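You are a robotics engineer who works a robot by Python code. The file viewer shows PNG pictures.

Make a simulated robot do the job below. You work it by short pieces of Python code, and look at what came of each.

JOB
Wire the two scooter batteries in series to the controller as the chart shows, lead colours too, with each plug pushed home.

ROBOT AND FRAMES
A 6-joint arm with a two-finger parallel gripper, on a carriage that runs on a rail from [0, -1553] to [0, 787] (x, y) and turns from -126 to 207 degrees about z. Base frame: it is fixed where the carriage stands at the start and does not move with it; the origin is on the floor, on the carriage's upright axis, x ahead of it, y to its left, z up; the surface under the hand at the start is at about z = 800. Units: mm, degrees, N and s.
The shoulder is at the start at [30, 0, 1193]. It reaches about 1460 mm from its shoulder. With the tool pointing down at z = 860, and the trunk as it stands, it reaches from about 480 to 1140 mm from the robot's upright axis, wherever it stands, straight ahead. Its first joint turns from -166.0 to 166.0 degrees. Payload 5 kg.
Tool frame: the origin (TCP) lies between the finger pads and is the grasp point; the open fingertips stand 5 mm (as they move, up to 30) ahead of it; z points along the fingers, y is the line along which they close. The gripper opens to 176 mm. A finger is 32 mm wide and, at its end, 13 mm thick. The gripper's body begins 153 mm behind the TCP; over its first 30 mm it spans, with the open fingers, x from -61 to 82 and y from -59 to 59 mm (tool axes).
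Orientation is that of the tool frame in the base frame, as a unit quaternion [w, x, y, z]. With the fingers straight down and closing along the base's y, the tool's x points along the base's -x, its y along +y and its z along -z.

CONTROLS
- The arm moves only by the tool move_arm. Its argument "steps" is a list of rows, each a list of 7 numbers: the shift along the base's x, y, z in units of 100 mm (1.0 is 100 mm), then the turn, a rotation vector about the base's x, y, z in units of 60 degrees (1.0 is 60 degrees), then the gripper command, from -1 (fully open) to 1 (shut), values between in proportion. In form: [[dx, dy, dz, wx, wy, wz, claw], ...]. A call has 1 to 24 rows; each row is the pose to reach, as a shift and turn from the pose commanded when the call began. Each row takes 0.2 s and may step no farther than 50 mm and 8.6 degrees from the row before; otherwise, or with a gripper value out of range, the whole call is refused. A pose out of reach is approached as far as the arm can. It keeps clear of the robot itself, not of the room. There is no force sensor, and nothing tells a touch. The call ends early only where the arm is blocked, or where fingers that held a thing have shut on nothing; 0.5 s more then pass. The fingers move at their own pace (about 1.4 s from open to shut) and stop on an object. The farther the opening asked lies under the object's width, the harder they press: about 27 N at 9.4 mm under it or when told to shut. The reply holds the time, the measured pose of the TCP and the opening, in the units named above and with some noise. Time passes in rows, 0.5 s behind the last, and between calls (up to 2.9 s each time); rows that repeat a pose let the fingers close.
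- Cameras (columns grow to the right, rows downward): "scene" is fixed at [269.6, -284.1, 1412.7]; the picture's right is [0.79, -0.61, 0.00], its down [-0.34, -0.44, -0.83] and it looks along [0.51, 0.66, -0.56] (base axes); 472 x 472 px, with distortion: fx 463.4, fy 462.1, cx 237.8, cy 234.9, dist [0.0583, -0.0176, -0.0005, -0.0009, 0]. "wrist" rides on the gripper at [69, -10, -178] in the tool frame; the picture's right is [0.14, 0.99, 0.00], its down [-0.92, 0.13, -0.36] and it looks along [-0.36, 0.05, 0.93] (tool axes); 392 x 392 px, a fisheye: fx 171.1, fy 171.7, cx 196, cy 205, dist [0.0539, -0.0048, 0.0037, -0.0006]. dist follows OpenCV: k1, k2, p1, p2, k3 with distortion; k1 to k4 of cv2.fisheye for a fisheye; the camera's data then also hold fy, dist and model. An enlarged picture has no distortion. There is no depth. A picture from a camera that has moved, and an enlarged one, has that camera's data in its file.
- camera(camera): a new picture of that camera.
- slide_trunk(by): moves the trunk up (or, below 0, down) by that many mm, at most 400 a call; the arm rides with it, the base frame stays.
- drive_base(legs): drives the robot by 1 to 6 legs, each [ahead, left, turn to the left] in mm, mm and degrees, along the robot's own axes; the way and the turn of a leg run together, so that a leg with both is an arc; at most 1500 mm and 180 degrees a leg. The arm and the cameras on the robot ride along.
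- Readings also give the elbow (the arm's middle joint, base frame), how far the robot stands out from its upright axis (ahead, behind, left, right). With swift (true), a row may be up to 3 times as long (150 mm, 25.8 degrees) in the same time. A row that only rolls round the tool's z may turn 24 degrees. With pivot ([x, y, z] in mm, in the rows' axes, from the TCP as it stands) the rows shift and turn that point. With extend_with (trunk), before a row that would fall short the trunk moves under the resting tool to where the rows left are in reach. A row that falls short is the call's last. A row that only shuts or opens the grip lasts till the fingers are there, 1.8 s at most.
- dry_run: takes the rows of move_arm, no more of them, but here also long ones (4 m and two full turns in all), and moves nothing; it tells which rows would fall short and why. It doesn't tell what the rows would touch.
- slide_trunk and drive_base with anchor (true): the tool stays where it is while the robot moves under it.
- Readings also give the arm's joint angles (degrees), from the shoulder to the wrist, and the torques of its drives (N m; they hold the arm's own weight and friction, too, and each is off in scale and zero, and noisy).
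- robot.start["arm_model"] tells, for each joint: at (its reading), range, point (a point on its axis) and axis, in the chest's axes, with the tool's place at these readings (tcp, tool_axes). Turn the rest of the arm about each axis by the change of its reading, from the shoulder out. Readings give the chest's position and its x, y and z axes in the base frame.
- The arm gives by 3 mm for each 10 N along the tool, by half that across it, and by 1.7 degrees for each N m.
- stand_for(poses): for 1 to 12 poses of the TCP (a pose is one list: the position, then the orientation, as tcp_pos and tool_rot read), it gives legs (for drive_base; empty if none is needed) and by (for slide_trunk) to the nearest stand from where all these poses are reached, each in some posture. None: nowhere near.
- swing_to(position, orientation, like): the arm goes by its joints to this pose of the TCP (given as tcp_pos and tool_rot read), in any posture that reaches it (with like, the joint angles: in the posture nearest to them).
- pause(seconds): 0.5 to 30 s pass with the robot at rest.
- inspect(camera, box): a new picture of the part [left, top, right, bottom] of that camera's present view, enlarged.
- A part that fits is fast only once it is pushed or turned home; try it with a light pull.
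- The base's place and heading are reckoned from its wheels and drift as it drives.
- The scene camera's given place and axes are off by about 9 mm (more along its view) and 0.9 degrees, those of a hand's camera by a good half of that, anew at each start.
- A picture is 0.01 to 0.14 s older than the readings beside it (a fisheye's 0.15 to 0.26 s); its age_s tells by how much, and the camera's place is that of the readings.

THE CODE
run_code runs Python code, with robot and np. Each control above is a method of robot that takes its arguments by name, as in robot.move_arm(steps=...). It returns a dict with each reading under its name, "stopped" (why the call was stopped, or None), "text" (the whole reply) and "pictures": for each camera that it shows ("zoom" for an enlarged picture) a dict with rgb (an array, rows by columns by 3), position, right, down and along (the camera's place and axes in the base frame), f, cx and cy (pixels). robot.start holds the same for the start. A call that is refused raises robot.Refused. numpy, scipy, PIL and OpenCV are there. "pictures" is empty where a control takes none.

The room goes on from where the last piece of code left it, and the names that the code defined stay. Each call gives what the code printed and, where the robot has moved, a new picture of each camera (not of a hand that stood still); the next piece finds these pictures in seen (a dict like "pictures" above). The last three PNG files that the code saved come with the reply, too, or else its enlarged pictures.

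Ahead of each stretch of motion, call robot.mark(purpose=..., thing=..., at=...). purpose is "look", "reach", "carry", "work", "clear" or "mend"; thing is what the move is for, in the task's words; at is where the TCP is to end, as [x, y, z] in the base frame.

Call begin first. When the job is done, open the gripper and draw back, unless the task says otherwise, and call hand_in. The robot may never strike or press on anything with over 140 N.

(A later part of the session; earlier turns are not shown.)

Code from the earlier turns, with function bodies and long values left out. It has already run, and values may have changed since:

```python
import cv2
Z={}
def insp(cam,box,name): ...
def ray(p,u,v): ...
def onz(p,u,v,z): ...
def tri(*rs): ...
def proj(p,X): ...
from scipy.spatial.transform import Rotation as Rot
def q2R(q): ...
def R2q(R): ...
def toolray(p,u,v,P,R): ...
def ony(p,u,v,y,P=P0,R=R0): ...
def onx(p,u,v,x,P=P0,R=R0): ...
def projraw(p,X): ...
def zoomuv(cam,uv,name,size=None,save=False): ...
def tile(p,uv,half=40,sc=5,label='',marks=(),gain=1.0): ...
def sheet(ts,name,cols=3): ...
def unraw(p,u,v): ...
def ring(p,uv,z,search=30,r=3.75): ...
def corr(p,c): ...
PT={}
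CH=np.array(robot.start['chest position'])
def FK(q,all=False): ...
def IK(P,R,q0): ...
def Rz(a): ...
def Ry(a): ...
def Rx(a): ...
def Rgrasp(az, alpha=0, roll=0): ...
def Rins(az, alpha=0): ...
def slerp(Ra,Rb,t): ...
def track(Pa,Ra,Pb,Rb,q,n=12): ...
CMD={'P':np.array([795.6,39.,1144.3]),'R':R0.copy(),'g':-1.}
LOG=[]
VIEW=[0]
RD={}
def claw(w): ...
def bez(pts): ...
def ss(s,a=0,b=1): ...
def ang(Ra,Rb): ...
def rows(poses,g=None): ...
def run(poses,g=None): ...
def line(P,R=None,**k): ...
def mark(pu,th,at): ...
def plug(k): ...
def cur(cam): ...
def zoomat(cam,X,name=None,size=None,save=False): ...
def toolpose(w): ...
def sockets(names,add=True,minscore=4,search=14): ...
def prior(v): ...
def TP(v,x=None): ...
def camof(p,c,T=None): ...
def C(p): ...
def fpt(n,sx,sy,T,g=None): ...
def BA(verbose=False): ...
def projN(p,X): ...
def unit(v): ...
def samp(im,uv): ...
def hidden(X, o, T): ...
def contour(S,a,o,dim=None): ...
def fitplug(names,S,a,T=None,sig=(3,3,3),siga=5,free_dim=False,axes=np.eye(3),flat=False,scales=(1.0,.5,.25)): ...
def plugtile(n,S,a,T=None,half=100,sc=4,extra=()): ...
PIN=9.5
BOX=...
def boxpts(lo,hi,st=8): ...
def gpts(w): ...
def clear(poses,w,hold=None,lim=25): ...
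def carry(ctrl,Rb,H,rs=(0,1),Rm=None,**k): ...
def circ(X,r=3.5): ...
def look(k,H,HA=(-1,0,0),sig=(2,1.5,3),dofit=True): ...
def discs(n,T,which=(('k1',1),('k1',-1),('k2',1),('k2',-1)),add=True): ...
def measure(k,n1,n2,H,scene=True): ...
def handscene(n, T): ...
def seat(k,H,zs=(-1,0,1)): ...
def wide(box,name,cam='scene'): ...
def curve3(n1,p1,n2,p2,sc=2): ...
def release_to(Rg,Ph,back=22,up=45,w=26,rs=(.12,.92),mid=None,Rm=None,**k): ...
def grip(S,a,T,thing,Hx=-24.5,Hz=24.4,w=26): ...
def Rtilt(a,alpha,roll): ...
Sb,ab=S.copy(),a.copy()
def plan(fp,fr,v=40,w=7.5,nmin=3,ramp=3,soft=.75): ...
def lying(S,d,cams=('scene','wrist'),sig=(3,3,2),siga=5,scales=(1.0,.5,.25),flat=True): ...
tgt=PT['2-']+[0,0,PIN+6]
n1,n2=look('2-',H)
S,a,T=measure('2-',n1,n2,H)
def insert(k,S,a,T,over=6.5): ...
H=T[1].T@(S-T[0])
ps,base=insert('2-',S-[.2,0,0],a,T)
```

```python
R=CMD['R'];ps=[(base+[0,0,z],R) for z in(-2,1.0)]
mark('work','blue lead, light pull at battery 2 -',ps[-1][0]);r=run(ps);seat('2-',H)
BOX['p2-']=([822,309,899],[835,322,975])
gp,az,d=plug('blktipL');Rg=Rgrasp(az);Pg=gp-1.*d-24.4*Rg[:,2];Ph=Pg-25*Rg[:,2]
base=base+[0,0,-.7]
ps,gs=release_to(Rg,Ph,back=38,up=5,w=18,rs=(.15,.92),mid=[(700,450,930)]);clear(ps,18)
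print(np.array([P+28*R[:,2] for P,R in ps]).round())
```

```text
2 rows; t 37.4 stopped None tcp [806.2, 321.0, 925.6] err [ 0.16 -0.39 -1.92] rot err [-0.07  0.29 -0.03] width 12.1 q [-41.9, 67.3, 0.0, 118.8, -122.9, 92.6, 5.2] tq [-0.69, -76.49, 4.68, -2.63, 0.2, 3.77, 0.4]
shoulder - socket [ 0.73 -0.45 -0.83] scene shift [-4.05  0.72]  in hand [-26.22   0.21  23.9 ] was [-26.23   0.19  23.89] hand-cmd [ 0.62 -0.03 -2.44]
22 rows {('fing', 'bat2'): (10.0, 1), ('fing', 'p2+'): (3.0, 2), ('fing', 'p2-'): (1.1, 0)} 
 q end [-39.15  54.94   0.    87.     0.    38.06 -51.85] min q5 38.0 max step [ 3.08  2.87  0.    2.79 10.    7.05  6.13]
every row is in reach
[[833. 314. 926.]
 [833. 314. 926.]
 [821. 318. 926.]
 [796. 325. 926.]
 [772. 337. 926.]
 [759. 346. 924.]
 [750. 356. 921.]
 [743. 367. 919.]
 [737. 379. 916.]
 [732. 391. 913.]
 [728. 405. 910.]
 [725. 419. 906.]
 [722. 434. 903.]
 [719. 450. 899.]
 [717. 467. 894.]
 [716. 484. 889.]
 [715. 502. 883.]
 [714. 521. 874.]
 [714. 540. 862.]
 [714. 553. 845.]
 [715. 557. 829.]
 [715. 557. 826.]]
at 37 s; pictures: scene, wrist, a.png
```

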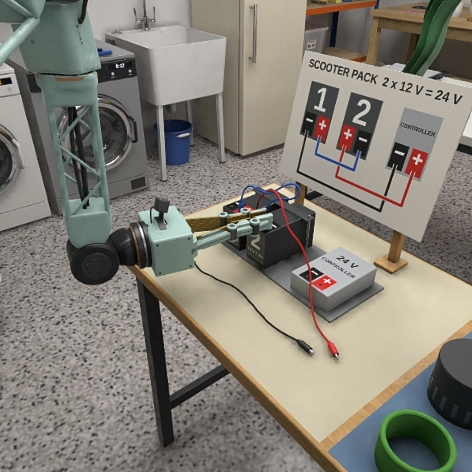

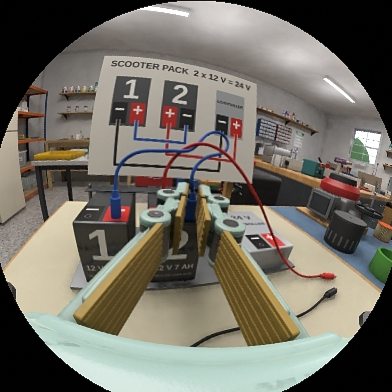

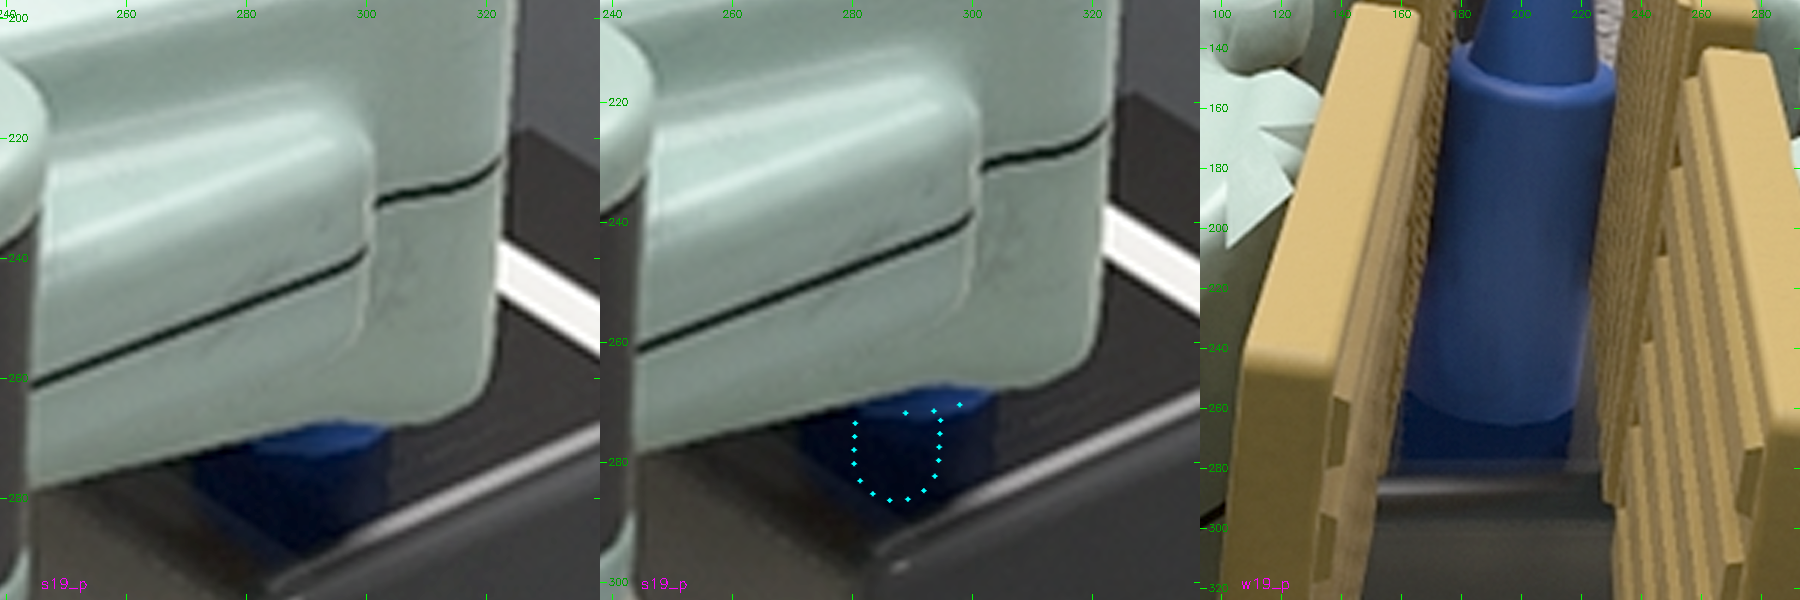

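```python
gs=gs[:6]+[claw(26)]*(len(gs)-6)
mark('clear','blue lead, plug in battery 2 -',ps[1][0]);r=run(ps[:2],gs[:2])
mark('reach','black lead, plug for battery 1 -',Pg);r=run(ps[2:],gs[2:])
S,a,T=lying(gp+24*d,d,sig=(3,3,.7))
```

```text
2 rows; t 38.3 stopped None tcp [808.0, 320.8, 926.0] err [ 1.96 -0.59  0.18] rot err [-0.09  0.13 -0.19] width 17.4 q [-41.9, 67.3, 0.0, 118.8, -122.9, 92.6, 5.2] tq [-2.16, -72.85, 4.99, -3.19, 0.08, 2.82, 0.35]
20 rows; t 42.8 stopped None tcp [714.7, 557.4, 854.7] err [0.06 0.57 0.55] rot err [ 0.08  0.08 -0.03] width 25.7 q [-39.1, 54.9, 0.0, 87.1, 0.2, 38.0, -51.9] tq [0.55, -81.65, 4.29, -16.33, 0.07, -0.34, 0.36]
shoulder [712.81 580.54 806.47] az 91.0 in tool [-23.39   1.06  47.11] [-1.  0.  0.] hand-cmd [-0.35  0.26 -0.61]
at 43 s; pictures: scene, wrist, a.png
```

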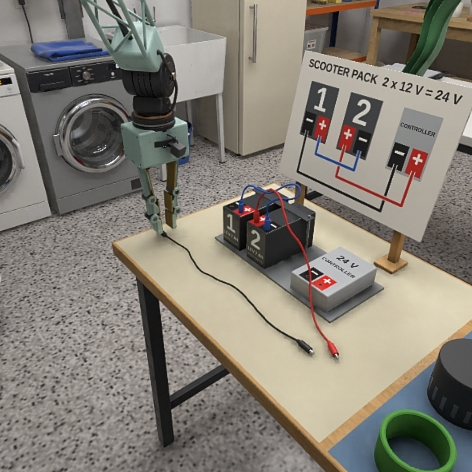

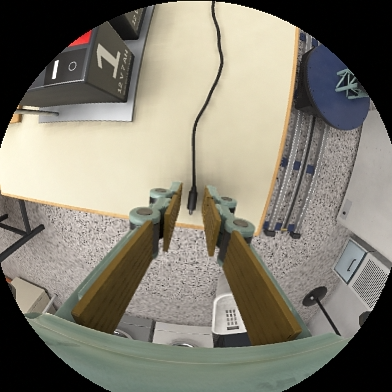

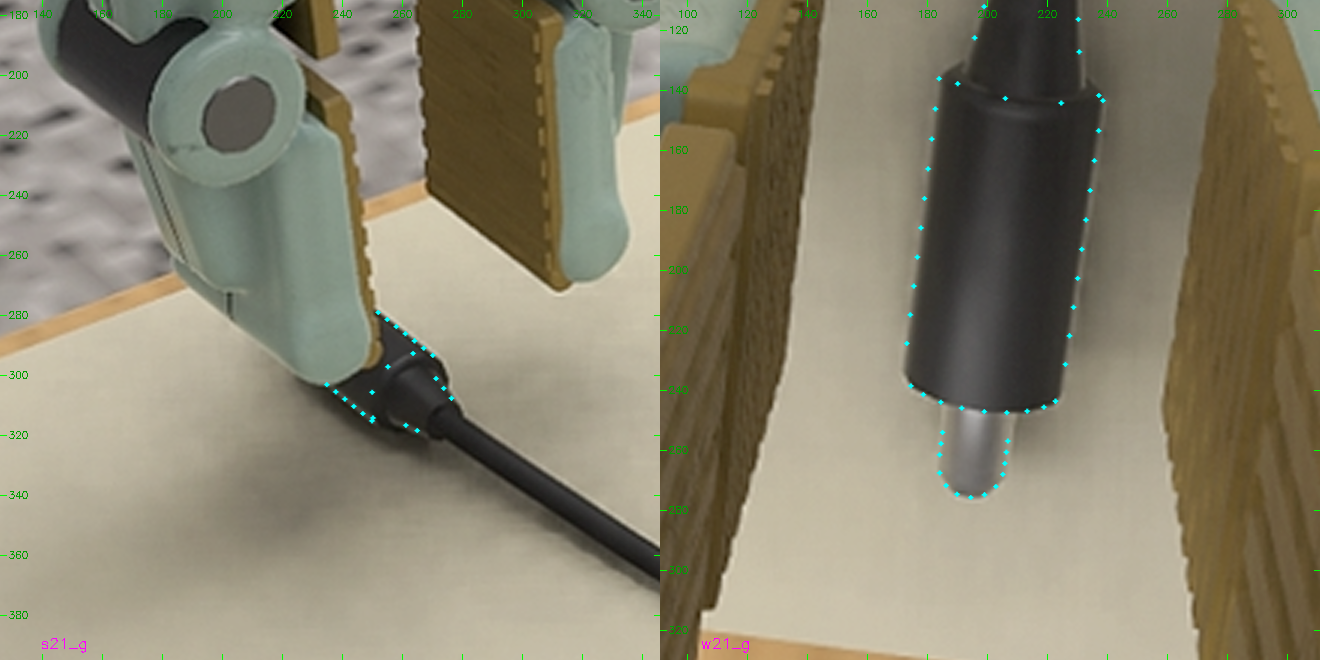

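```python
S[2]=805.2
H=grip(S,a,T,'black lead, plug for battery 1 -',Hx=-24.5)
tgt=PT['1-']+[0,0,PIN+6]
ps=carry([(714,575,885),(750,510,945),tgt+[-18,15,35],tgt],Rins(-58),H,rs=(.04,.85))
clear(ps,12,H)
```

```text
5 rows; t 44.3 stopped None tcp [713.2, 556.8, 829.1] err [-0.43  1.06 -1.07] rot err [-0.    0.16 -0.16] width 12.4 q [-39.1, 56.5, 0.0, 87.1, 0.2, 36.5, -52.0] tq [-1.06, -82.93, 4.9, -15.13, 0.18, -0.35, 0.31]
in hand [-26.43  -0.44  24.42] [-1.   -0.   -0.02]
17 rows {('fing', 'table'): (15.4, 0), ('plug', 'table'): (13.5, 0), ('plug', 'bat1'): (5.9, 16), ('fing', 'p1+'): (15.7, 16), ('plug', 'p1+'): (19.2, 16)} 
 q end [-50.58  77.25   0.    66.32 -74.86 100.91 -34.98] min q5 36.0 max step [1.91 2.51 0.   2.66 7.79 6.39 5.27]
every row is in reach
at 44 s; pictures: scene, wrist, g.png
```

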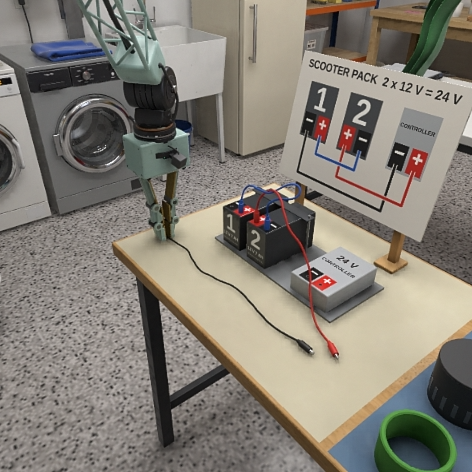

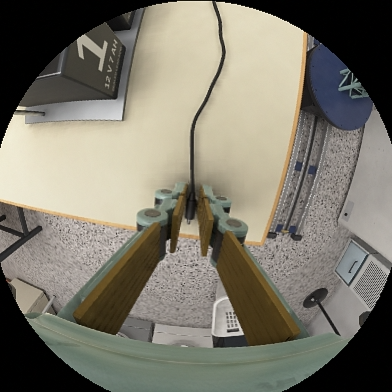

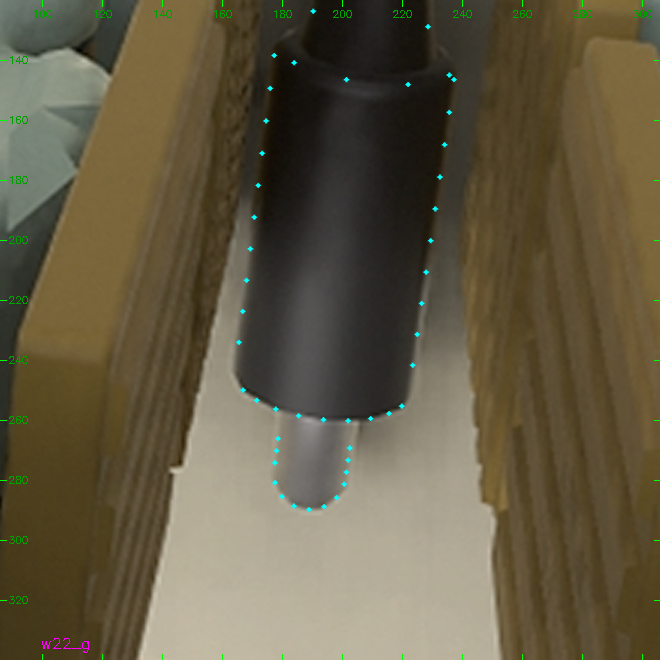

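```python
T=TP(VIEW[0]);n=zoomat('wrist',T[0]+T[1]@(H+[10,0,0]),'g2');n1=zoomat('scene',T[0]-10*T[1][:,2],'g2');print(Z[n]['age_s'],Z[n1]['age_s'],discs(n1,T,add=False))
sheet([tile(Z[n],(196,196),120,3,n),tile(Z[n1],(236,236),180,2,n1)],'a',2)
```

```text
0.216 0.021 [('k1', 1, array([ 3.7 , -2.15,  1.01]), 0.57), ('k1', -1, array([ 1.26, -0.95,  1.02]), 0.56), ('k2', 1, array([ 3.62, -2.06,  1.03]), 0.57), ('k2', -1, array([ 1.4 , -1.27,  1.01]), 0.56)]
at 44 s; pictures: a.png
```

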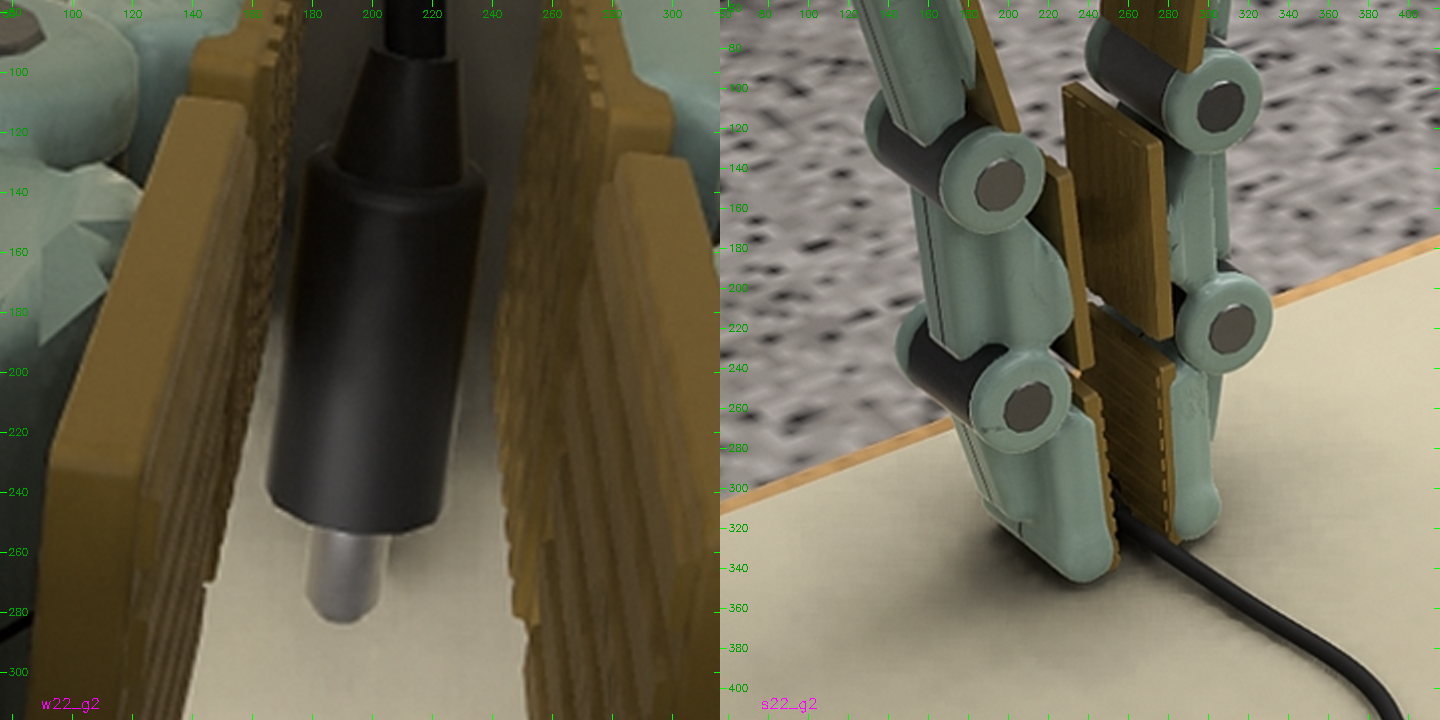

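```python
H=np.array([-26.3,0,24.0])
ps=carry([(714,575,885),(750,510,945),tgt+[-18,15,35],tgt],Rins(-58),H,rs=(.04,.85))
mark('carry','black lead, plug for battery 1 -',ps[-1][0]);r=run(ps)
n1,n2=look('1-',H);S,a,T=measure('1-',n1,n2,H)
```

```text
17 rows; t 48.2 stopped None tcp [816.9, 459.0, 941.1] err [ 1.01  1.18 -0.06] rot err [-0.18  0.01  0.12] width 12.2 q [-50.5, 77.4, 0.0, 66.1, -75.0, 101.1, -35.2] tq [-0.25, -90.83, 3.0, -14.64, -1.89, 2.39, 0.36]
discs [('k1', 1, array([-2.53, -1.36,  0.92]), 0.49), ('k1', -1, array([-3.43,  0.1 ,  0.94]), 0.45), ('k2', 1, array([-2.09, -1.24,  0.94]), 0.46), ('k2', -1, array([-2.96,  0.09,  0.93]), 0.44)]
ring [188.85 313.11] 3.5237810108844894 5.117233035426385
cost 32.8 scene [  0.73  -1.97 -21.56   0.78   0.7    0.15] wrist [ 2.87  1.31 10.53  0.29  0.12  0.37] finger [ 16.77  17.83 -40.76  18.98 -90.82  15.2  -36.19  -1.56] view 23 [-0.2   0.23 -0.02  0.    0.03 -0.   23.7  -0.13]
  1- [828.68 437.4  899.42] [0.34 0.38 0.3 ]
  1+ [828.64 403.53 899.4 ] [0.32 0.37 0.3 ]
  2+ [828.64 349.49 899.39] [0.28 0.28 0.3 ]
  2- [828.63 315.5  899.42] [0.28 0.26 0.3 ]
  c- [828.75 188.56 849.11] [0.35 0.35 0.42]
  c+ [828.83 154.71 849.09] [0.35 0.36 0.41]
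[]
in hand [-25.94   0.05  23.06] [-1.    0.   -0.01] axis [-0.01  0.   -1.  ] ball - socket [-0.59  1.6   8.28] shoulder - socket [-0.55  1.56 15.38] hand-cmd [ 0.07  0.82 -0.48]
at 48 s; pictures: scene, wrist, b.png, a.png
```

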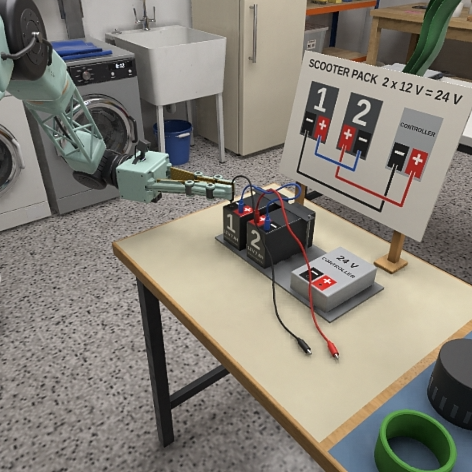

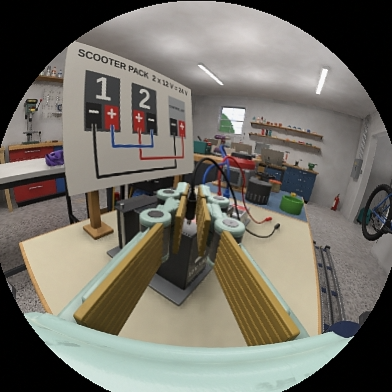

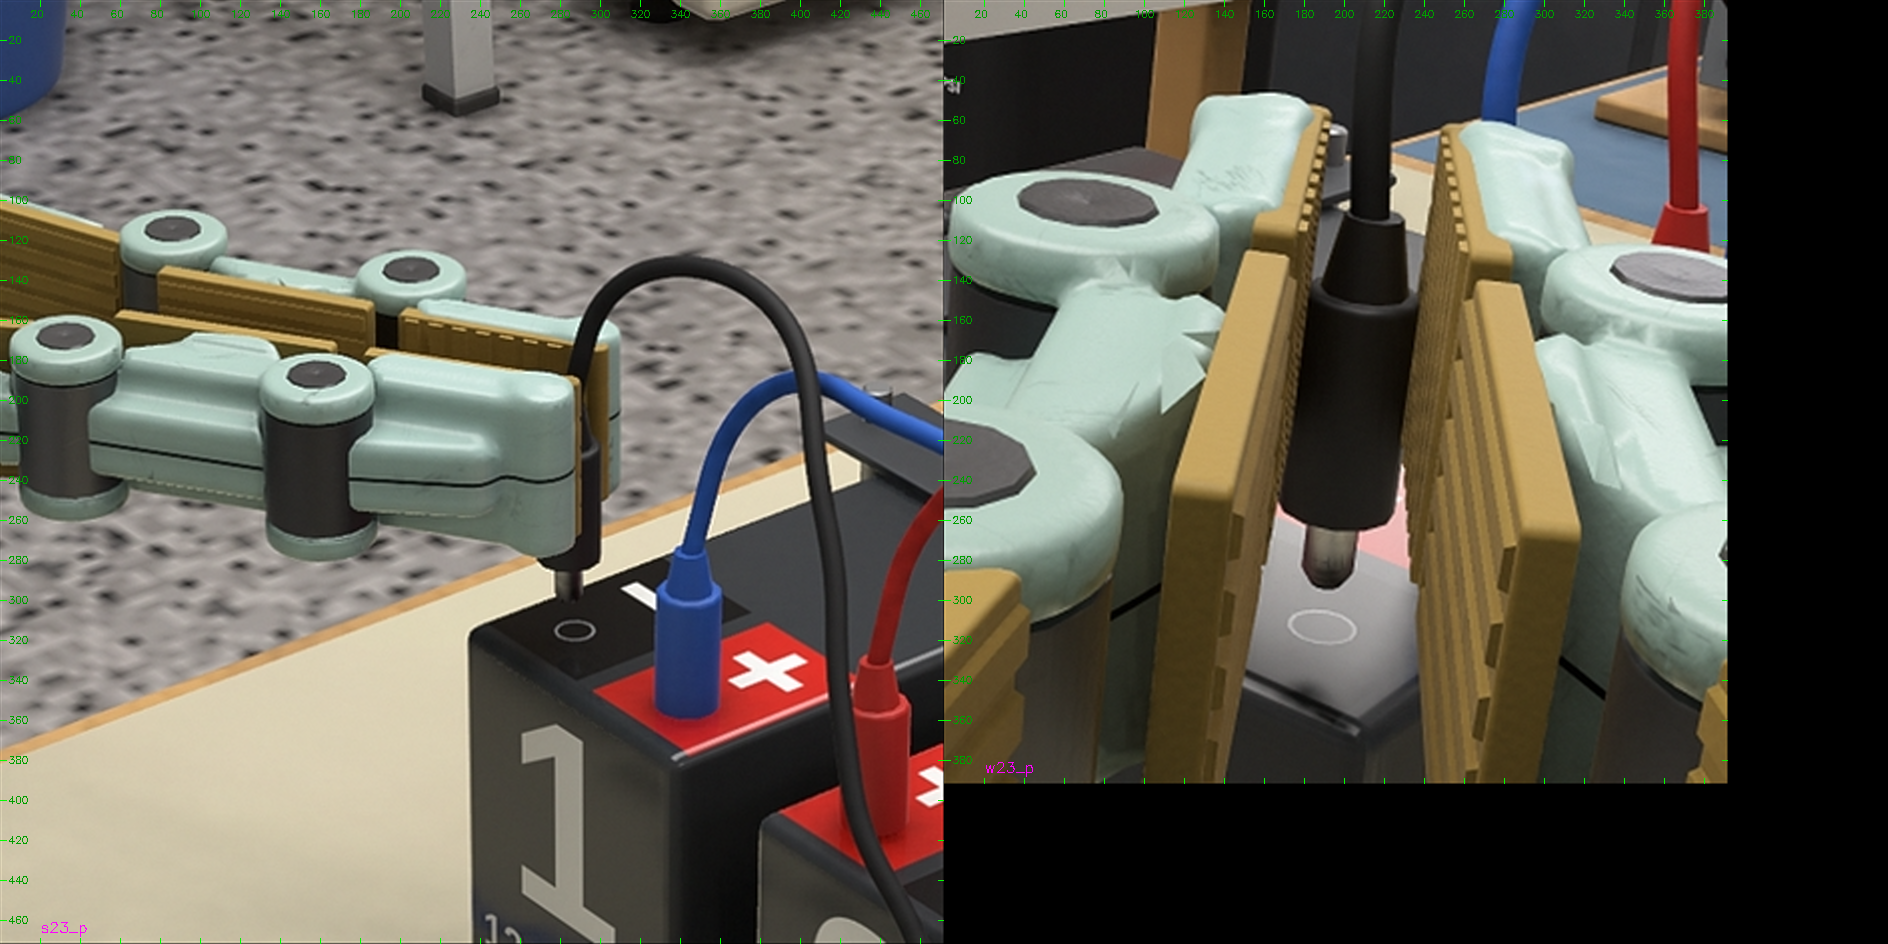

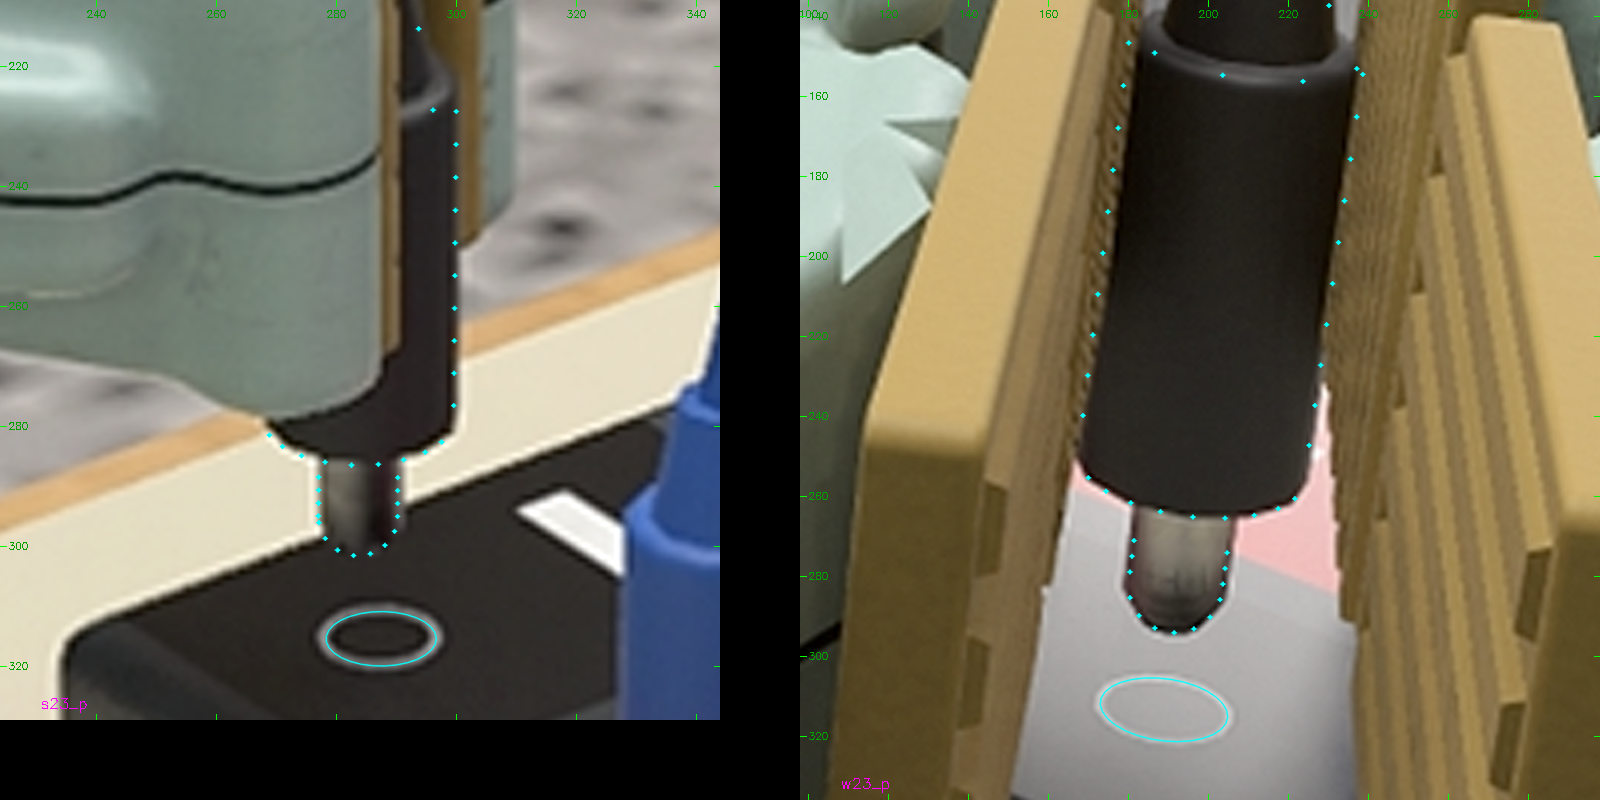

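```python
H=T[1].T@(S-T[0]);ps,base=insert('1-',S+[0.1,-.3,0],a,T)
mark('work','black lead, plug into battery 1 -',ps[-1][0]);r=run(ps);seat('1-',H)
```

```text
7 rows; t 49.8 stopped None tcp [816.6, 456.7, 924.8] err [0.38 0.05 5.65] rot err [-0.41 -0.21 -0.24] width 12.2 q [-50.4, 79.1, 0.0, 64.8, -75.2, 101.6, -34.8] tq [-0.56, -72.99, 4.5, -10.54, 1.47, -2.92, 0.59]
shoulder - socket [-0.44 -0.9   0.23] scene shift [-2.67 -1.29]  in hand [-25.79   0.19  23.08] was [-25.94   0.05  23.06] hand-cmd [-0.15 -0.11  5.97]
at 50 s; pictures: scene, wrist, a.png
```

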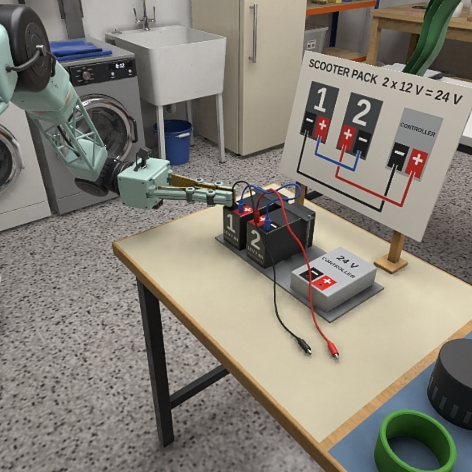

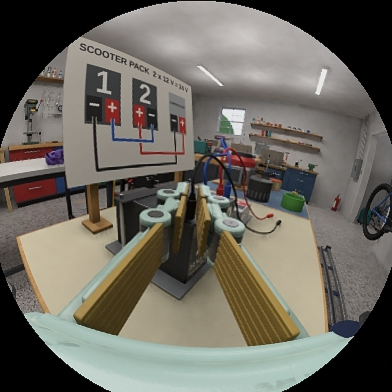

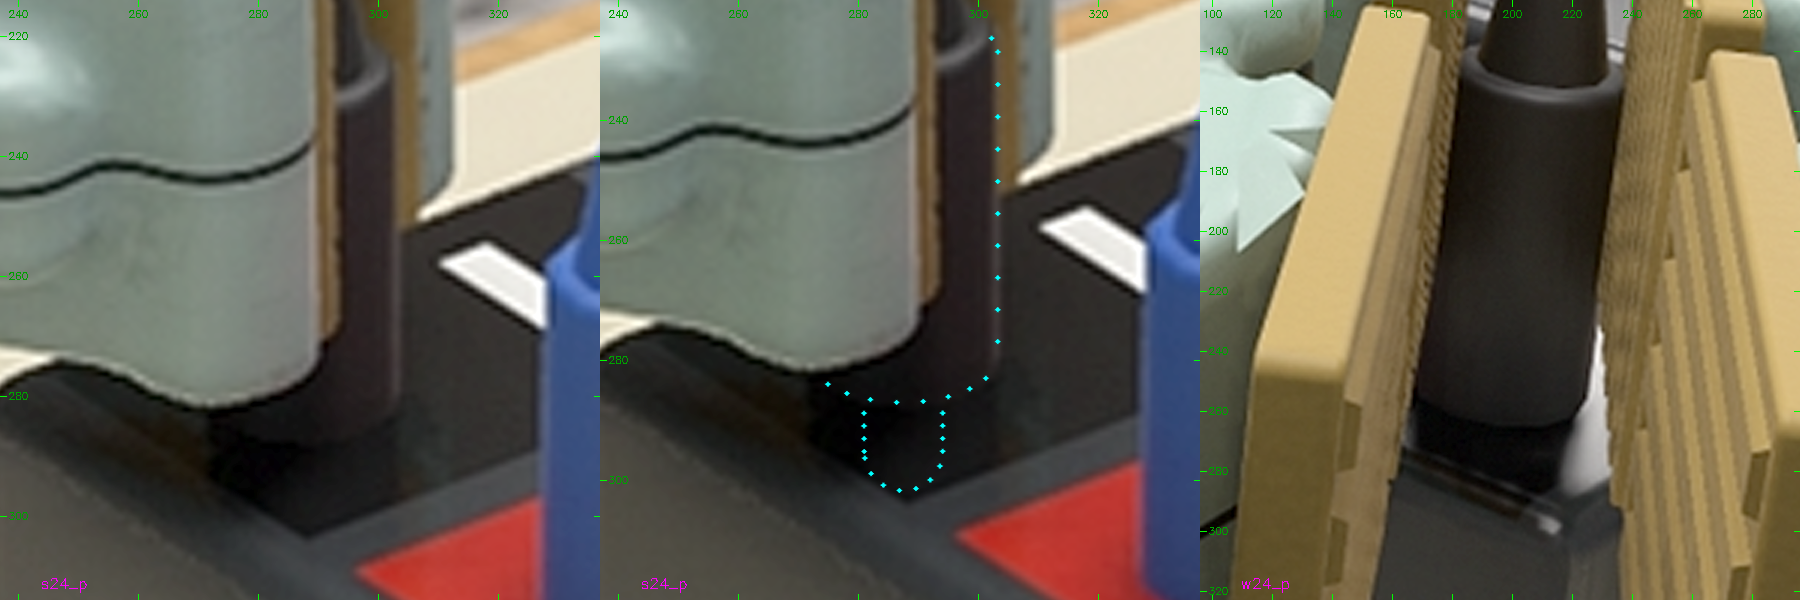

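```python
R=CMD['R'];ps=[(base+[0,0,z],R) for z in(-2,1.5)]
mark('work','black lead, light pull at battery 1 -',ps[-1][0]);r=run(ps);seat('1-',H)
wide([205,165,385,375],'sw');wide([180,145,315,275],'ww','wrist');pass
```

```text
2 rows; t 50.4 stopped None tcp [816.9, 456.4, 925.1] err [ 0.68 -0.25 -2.05] rot err [ 0.08  0.35 -0.06] width 12.2 q [-50.4, 78.5, 0.0, 65.4, -74.9, 100.9, -34.8] tq [-0.67, -94.83, 3.7, -15.5, -3.33, 3.93, 0.31]
shoulder - socket [ 0.52 -0.27 -0.52] scene shift [-3.56  0.61]  in hand [-25.96   0.2   23.08] was [-25.94   0.05  23.06] hand-cmd [ 0.97  0.25 -2.33]
at 50 s; pictures: scene, wrist, a.png, sw.png, ww.png
```

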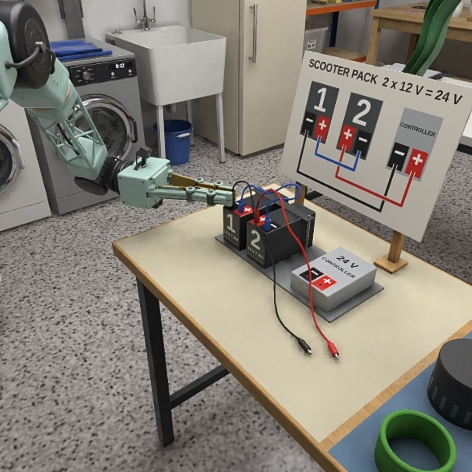

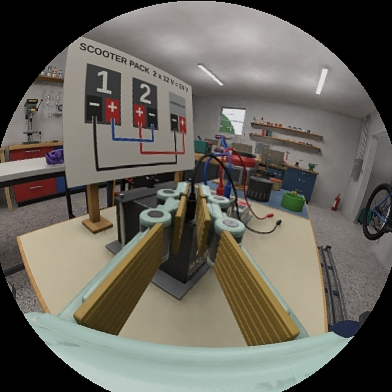

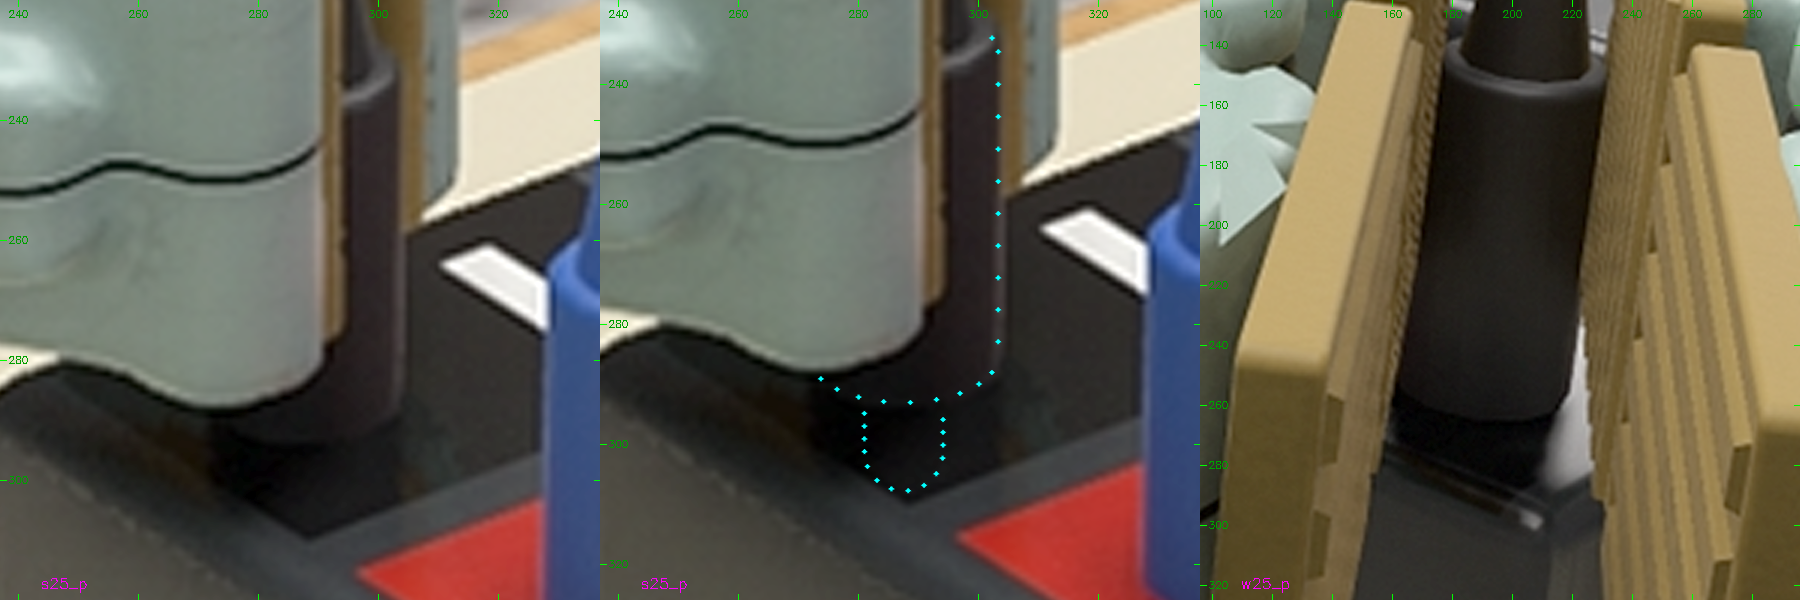

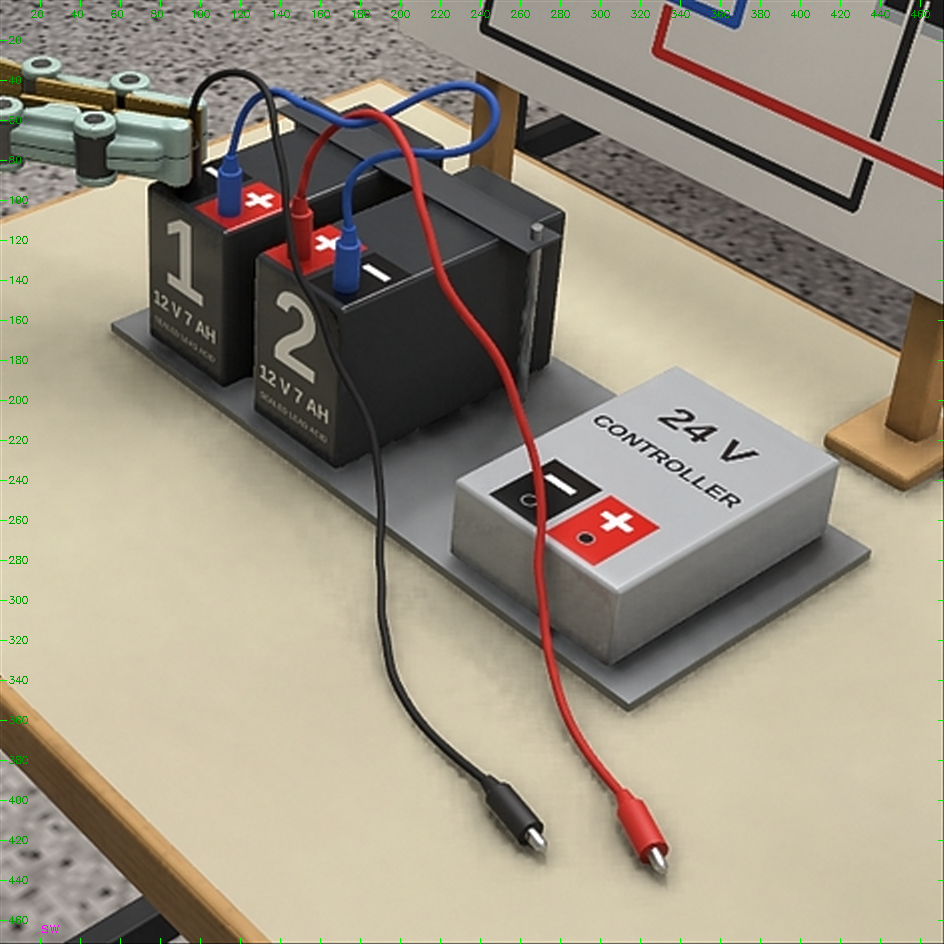

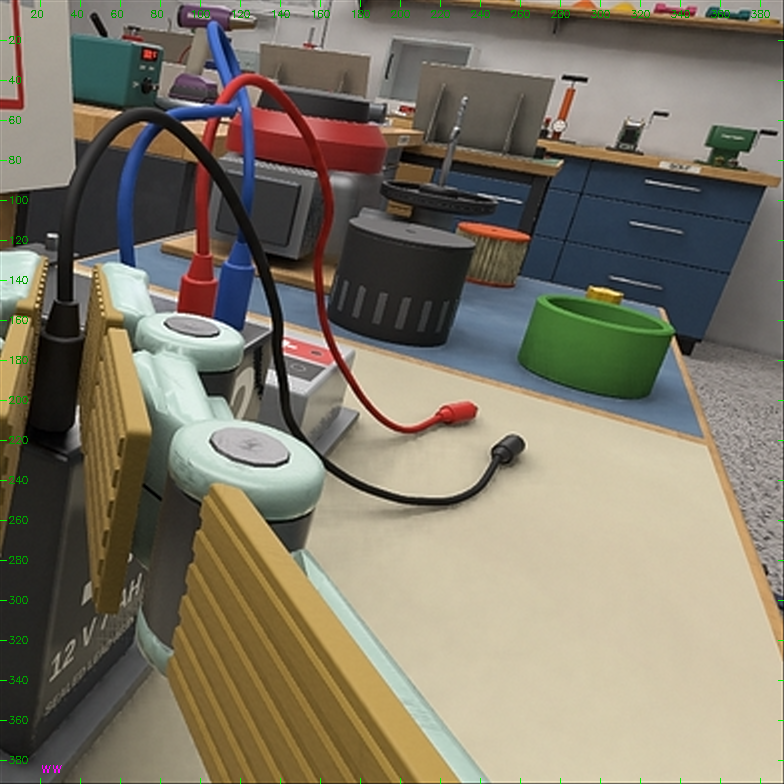

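```python
T=TP(17);print('profile',[onx(C('s17_p'),u/2,v/2,0,T[0],T[1]).round(1) for u,v in[(640,446),(620,453),(600,457),(595,480),(540,500),(484,520)]],T[2])
c=C('sw');RP={}
for k,b,cn in[('red',(329.5,432.5),(310,397)),('blk',(269.5,422),(244.5,391.5))]:
    b_,c_=onz(c,*b,805),onz(c,*cn,805);a=unit(b_-c_);n=zoomat('scene',b_-20*a,'r'+k)
    S,a=fitplug([n],b_-7*a,a,None,sig=(3,3,.05),flat=True);RP[k]=(S,a);print(k,np.linalg.norm(b_-c_),S,np.degrees(np.arctan2(a[1],a[0])))
print('ring',tri(ray(C('w0_obs'),192,135),ray(C('ww'),302,157.5)),[onz(C('w0_obs'),*uv,850) for uv in[(248,145),(137,125),(183,72)]])
print('drum',tri(ray(C('w0_obs'),194,325),ray(C('ww'),206,116.5)),[onz(C('w0_obs'),*uv,890) for uv in[(250,330),(137,315),(187,266)]])
H=np.array([-26,0,24.])
for k,s in(('red','c+'),('blk','c-')):
    S,a=RP[k];az=np.degrees(np.arctan2(a[1],a[0]));Rg=Rgrasp(az,4);q,e=IK(S-Rg@H,Rg,[0,48,0,113,-10,20,120]);print(k,q)
    for azs in(20,25,30,35,40,50):
        R=Rins(azs,4);print('  ',azs,IK(PT[s]-R@H,R,[0,72,0,131,146,105,-12])[0])
```

```text
profile [array([ 0. , 18.8, 25.7]), array([ 0. , 19.5, 21.5]), array([ 0. , 19.4, 17.8]), array([ 0. , 25.9, 13.6]), array([ 0. , 28.1,  2.2]), array([ 0. , 30.2, -9.1])] 5.918254220520047
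red 38.407792396432804 [749.85  39.12 805.  ] -116.06395647967967
blk 36.31044181306306 [719.72  75.89 805.  ] -101.76972045124768
ring (array([ 683.97, -156.1 ,  847.85]), [1.3354801471213564, 1.3354801471214706]) [array([ 684.05, -107.06,  850.  ]), array([ 681.56, -201.81,  850.  ]), array([ 637.41, -161.36,  850.  ])]
drum (array([ 841.29, -145.34,  879.76]), [1.081018536815901, 1.0810185368161382]) [array([837.62, -90.68, 890.  ]), array([ 837.43, -191.59,  890.  ]), array([ 788.5 , -145.76,  890.  ])]
red [ -6.56  49.95   0.   107.63  -8.05  24.8  130.01]
   20 [ -4.19  72.84   0.   133.27 163.07 111.09  -7.38]
   25 [ -0.67  72.46   0.   132.16 154.34 108.38 -10.42]
   30 [  2.54  71.99   0.   130.59 146.26 104.98 -12.34]
   35 [  5.38  71.48   0.   128.6  138.78 101.27 -13.1 ]
   40 [  7.82  70.99   0.   126.23 131.79  97.57 -12.78]
   50 [ 11.49  70.27   0.   120.5  118.75  91.17  -9.45]
blk [-10.22  48.55   0.   112.57 -10.54  20.71 121.91]
   20 [ -8.3   72.71   0.   132.9  167.49 111.05  -5.38]
   25 [ -4.72  72.41   0.   132.   158.57 108.85  -8.7 ]
   30 [ -1.4   72.     0.   130.63 150.25 105.82 -11.03]
   35 [  1.58  71.53   0.   128.83 142.52 102.32 -12.25]
   40 [  4.18  71.06   0.   126.64 135.31  98.69 -12.37]
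   50 [  8.2   70.32   0.   121.19 121.97  92.1   -9.76]
at 50 s; pictures: 269_zoom.png, 271_zoom.png
```

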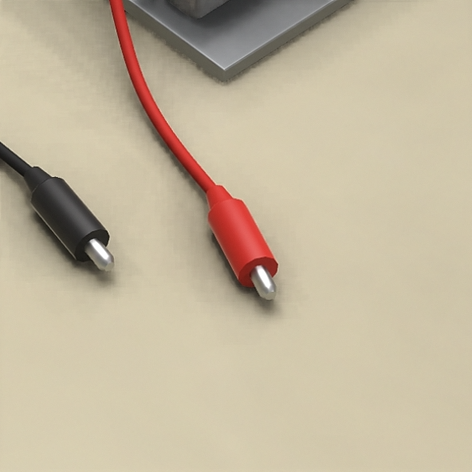

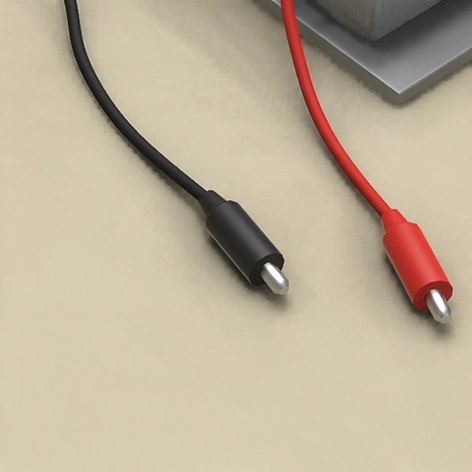

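```python
curve3('sw',[(410,150),(425,220),(442,285),(470,328),(500,365),(520,420),(535,460),(541,510),(540,560),(545,630),(560,700),(590,755)],'ww',[(250,80),(285,100),(310,140),(328,200),(322,250),(321,300),(333,345),(355,395),(380,423),(405,431),(440,418)])
print()
curve3('sw',[(275,110),(285,200),(295,260),(325,340),(360,400),(378,460),(381,540),(383,630),(400,690),(440,740)],'ww',[(150,115),(190,135),(225,180),(255,240),(275,310),(283,390),(295,430),(330,470),(370,492),(420,502),(465,495),(497,458)])
# closer wrist view from the blue plug's insertion
w=dict(RD[19]['pictures']['wrist']);w['cam']='wrist';w['view']=19;c=C(w)
K_=np.array([[w['f'],0,w['cx']],[0,w['fy'],w['cy']],[0,0,1]]);Kn=np.array([[400,0,0],[0,400,150],[0,0,1.]])
m1,m2=cv2.fisheye.initUndistortRectifyMap(K_,np.array(w['dist']),np.eye(3),Kn,(450,450),cv2.CV_32FC1)
u=dict(w);u.update(rgb=cv2.remap(w['rgb'],m1,m2,cv2.INTER_CUBIC),f=400.,fy=400.,cx=.5,cy=150.5);Z['u19']=u
sheet([tile(u,(225,225),225,2,'u19')],'a',1)
```

```text
[205.  75.] [array([838., 287., 981.])]
[212.5 110. ] [array([826., 263., 961.])]
[221.  142.5] [array([820., 244., 938.])]
[235. 164.] [array([823., 228., 923.])]
[250.  182.5] [array([826., 211., 912.])]
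[260. 210.] [array([825., 196., 891.])]
[267.5 230. ] [array([823., 183., 877.])]
[270.5 255. ] [array([818., 172., 860.])]
[270. 280.] [array([809., 162., 842.])]
[272.5 315. ] [array([796., 144., 821.])]
[280. 350.] [array([782., 120., 807.])]
[295.  377.5] [array([772.,  93., 802.])]

[137.5  55. ] [array([832., 373., 968.])]
[142.5 100. ] [array([815., 345., 937.])]
[147.5 130. ] [array([809., 330., 914.])]
[162.5 170. ] [array([808., 305., 882.])]
[180. 200.] [array([808., 280., 862.])]
[189. 230.] [array([803., 260., 841.])]
[190.5 270. ] [array([784., 236., 819.])]
[191.5 315. ] [array([755., 201., 804.])]
[200. 345.] [array([737., 170., 801.]), array([734., 167., 806.])]
[220. 370.] [array([738., 146., 790.]), array([733., 141., 797.])]
Traceback (most recent call last):
  File "code47", line 6, in <module>
    w=dict(RD[19]['pictures']['wrist']);w['cam']='wrist';w['view']=19;c=C(w)
           ~~~~~~~~~~~~~~~~~~^^^^^^^^^
KeyError: 'wrist'
at 50 s; pictures: none, as the robot has not moved
```

```python
def gpts(w):
    h=w/2;F=np.vstack([boxpts([-16,h,-66],[16,h+13.5,28.5],6),boxpts([-8,h+13,-66],[8,h+22,14],4),boxpts([-17,h+5,-78],[17,h+30,-8]),boxpts([-16,h+5,-153],[16,55,-78])]);F=np.vstack([F,F*[1,-1,1]])
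    return {'fing':F,'body':np.vstack([boxpts([-61,-59,-270],[82,59,-153],12),boxpts([60,-30,-200],[100,10,-160],12)]),'wrist':boxpts([-70,-70,-410],[70,70,-270],20)}
BOX.update({'p1-':([822,431,899],[835,444,975]),'leads':([800,220,830],[900,420,990]),'ring':([634,-206,799],[734,-106,850]),'drum':([785,-203,799],[898,-88,882])})
def run(poses,g=None,swift=False):
    st=rows(poses,g);r=robot.move_arm(steps=st,swift=True) if swift else robot.move_arm(steps=st)
    CMD['P'],CMD['R'],CMD['g']=poses[-1][0].copy(),poses[-1][1].copy(),st[-1][6]
    VIEW[0]+=1;RD[VIEW[0]]=r;r['cmd']=(CMD['P'].copy(),CMD['R'].copy());LOG.append(r)
    Rm=q2R(r['tool_rot'])
    print(len(st),'rows; t',r['t'],'stopped',r['stopped'],'tcp',r['tcp_pos'],'err',np.array(r['tcp_pos'])-CMD['P'],'rot err',np.degrees(Rot.from_matrix(Rm@CMD['R'].T).as_rotvec()),'width',r['width'],'q',r['joint angles'],'tq',r['joint torques'])
    assert r['stopped'] is None,r['text']
    return r
S,a=RP['red'];az=np.degrees(np.arctan2(a[1],a[0]));AL=4
Rg=Rgrasp(az,AL);HG=np.array([-25.,0,26.3]);Pg=S-Rg@HG;Ph=Pg+[0,0,33]
print('tip corners above table',[(Pg+Rg@np.array([x,0,29.3]))[2]-799 for x in(-16,16)])
qa=np.array(LOG[-1]['joint angles']);qb,_=IK(Ph,Rg,[0,48,0,113,-10,20,120]);Ra=CMD['R'].copy();P1=base+[0,0,-.4];z=Ra[:,2]
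Ea=Ra@FK(qa)[1].T
def fr(s):
    t=np.clip((s-.08)/.86,0,1);t=.5*t+.5*ss(t);return slerp(Ea,np.eye(3),t)@FK(qa+(qb-qa)*t)[1]
ps=[(P1,Ra),(P1,Ra)]+plan(bez([P1,P1-65*z,(690,500,960),(660,300,960),(720,100,940),Ph+[0,0,60],Ph]),fr,v=50,w=12)
ps=[(P,Rot.from_matrix(R).as_matrix()) for P,R in ps];gs=[1.]+[claw(26)]*(len(ps)-1)
clear(ps[2:],26);print(np.array([P+28*R[:,2] for P,R in ps]).round())
```

```text
tip corners above table [np.float64(2.378303897665319), np.float64(0.14609673785332689)]
24 rows {('fing', 'bat1'): (10.7, 0), ('fing', 'p1-'): (7.6, 0), ('fing', 'leads'): (10.8, 0)} 
 q end [ -6.51  47.19   0.   107.8   -7.35  27.36 129.17] min q5 27.0 max step [3.14 3.19 0.   3.2  6.53 4.05 9.93]
would fall short: row 18, 19, 20, 21, 22, 23, 24 (row 18: joint 6 at its end (1 is at the shoulder); short by 3.0 mm and 40.0 degrees; another posture of the arm reaches the last pose; with extend_with the robot looks for a place from which the rows are in reach)
[[831. 433. 925.]
 [831. 433. 925.]
 [821. 445. 926.]
 [797. 455. 929.]
 [772. 447. 932.]
 [753. 430. 934.]
 [739. 409. 934.]
 [728. 386. 934.]
 [719. 361. 933.]
 [713. 336. 932.]
 [709. 311. 930.]
 [706. 286. 928.]
 [705. 261. 925.]
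 [705. 237. 922.]
 [707. 213. 919.]
 [710. 191. 915.]
 [714. 169. 911.]
 [719. 149. 906.]
 [725. 129. 901.]
 [731. 112. 895.]
 [738.  96. 888.]
 [745.  82. 880.]
 [753.  70. 868.]
 [758.  64. 856.]
 [761.  61. 839.]
 [761.  61. 835.]]
at 50 s; pictures: scene, wrist
```

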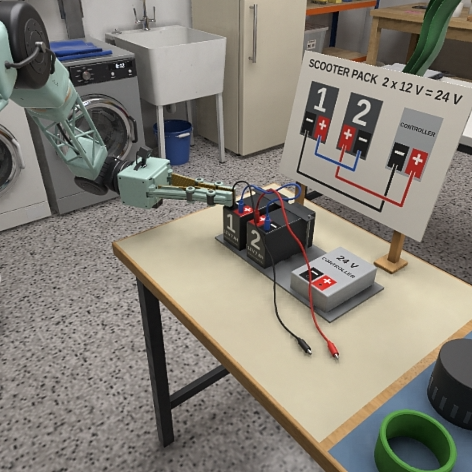

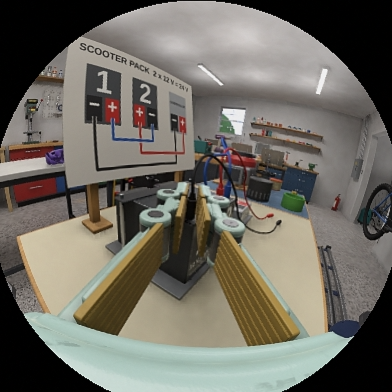

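```python
def rows(poses,g=None):
    g=CMD['g'] if g is None else g;g=list(g) if np.ndim(g) else [g]*len(poses);out=[];pv=np.zeros(3)
    for (P,R),gg in zip(poses,g):
        rv=np.degrees(Rot.from_matrix(R@CMD['R'].T).as_rotvec());n=np.linalg.norm(rv)
        if n>1 and np.linalg.norm(rv*(1-360/n)-pv)<np.linalg.norm(rv-pv):rv=rv*(1-360/n)
        pv=rv;out.append([float(a) for a in np.r_[(P-CMD['P'])/100,rv/60,gg]])
    return out
AL=3;S=S+[0,0,.5];Rg=Rgrasp(az,AL);HG=np.array([-25.,0,26.3]);Pg=S-Rg@HG;Ph=Pg+[0,0,33];qb,_=IK(Ph,Rg,qb)
print('tip corners above table',[(Pg+Rg@np.array([x,0,29.3]))[2]-799.5 for x in(-16,16)])
ps=[(P1,Ra),(P1,Ra)]+plan(bez([P1,P1-65*z,(690,500,960),(660,300,960),(720,100,940),Ph+[0,0,60],Ph]),fr,v=50,w=12)
ps=[(P,Rot.from_matrix(R).as_matrix()) for P,R in ps];gs=[1.]+[claw(26)]*(len(ps)-1)
clear(ps[2:],26);print(np.linalg.norm(np.diff(np.array(rows(ps))[:,3:6],axis=0),axis=1).max()*60)
CH0=CH.copy()
for yb in(360,420,480):
    CH=CH0+[0,yb,0]
    print(yb,IK(Pg,Rg,qb)[0],[IK(PT[s]-Rins(0,AL)@HG,Rins(0,AL),[25,72,0,131,146,105,-12])[0].round() for s in('c+','c-')])
CH=CH0.copy()
```

```text
tip corners above table [np.float64(2.53189210169171), np.float64(0.8571415019175674)]
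24 rows {('fing', 'bat1'): (10.7, 0), ('fing', 'p1-'): (7.7, 0), ('fing', 'leads'): (10.8, 0)} 
 q end [ -6.1   46.94   0.   108.27  -5.7   26.51 127.31] min q5 27.0 max step [3.16 3.21 0.   3.18 6.66 4.13 9.8 ]
every row is in reach
15.563975911913369
360 [ 20.81  51.61   0.   101.38  -6.49  27.44 101.03] [array([ 25.,  73.,   0., 131., 154., 108., -10.]), array([ 21.,  73.,   0., 132., 157., 111., -10.])]
420 [24.76 52.74  0.   97.91 -6.09 29.56 96.61] [array([ 31.,  72.,   0., 128., 148., 104., -10.]), array([ 28.,  73.,   0., 130., 151., 106., -10.])]
480 [28.48 54.15  0.   93.75 -5.65 32.11 92.38] [array([ 36.,  71.,   0., 124., 143.,  99.,  -9.]), array([ 33.,  72.,   0., 126., 146., 102., -10.])]
at 50 s; pictures: scene, wrist
```

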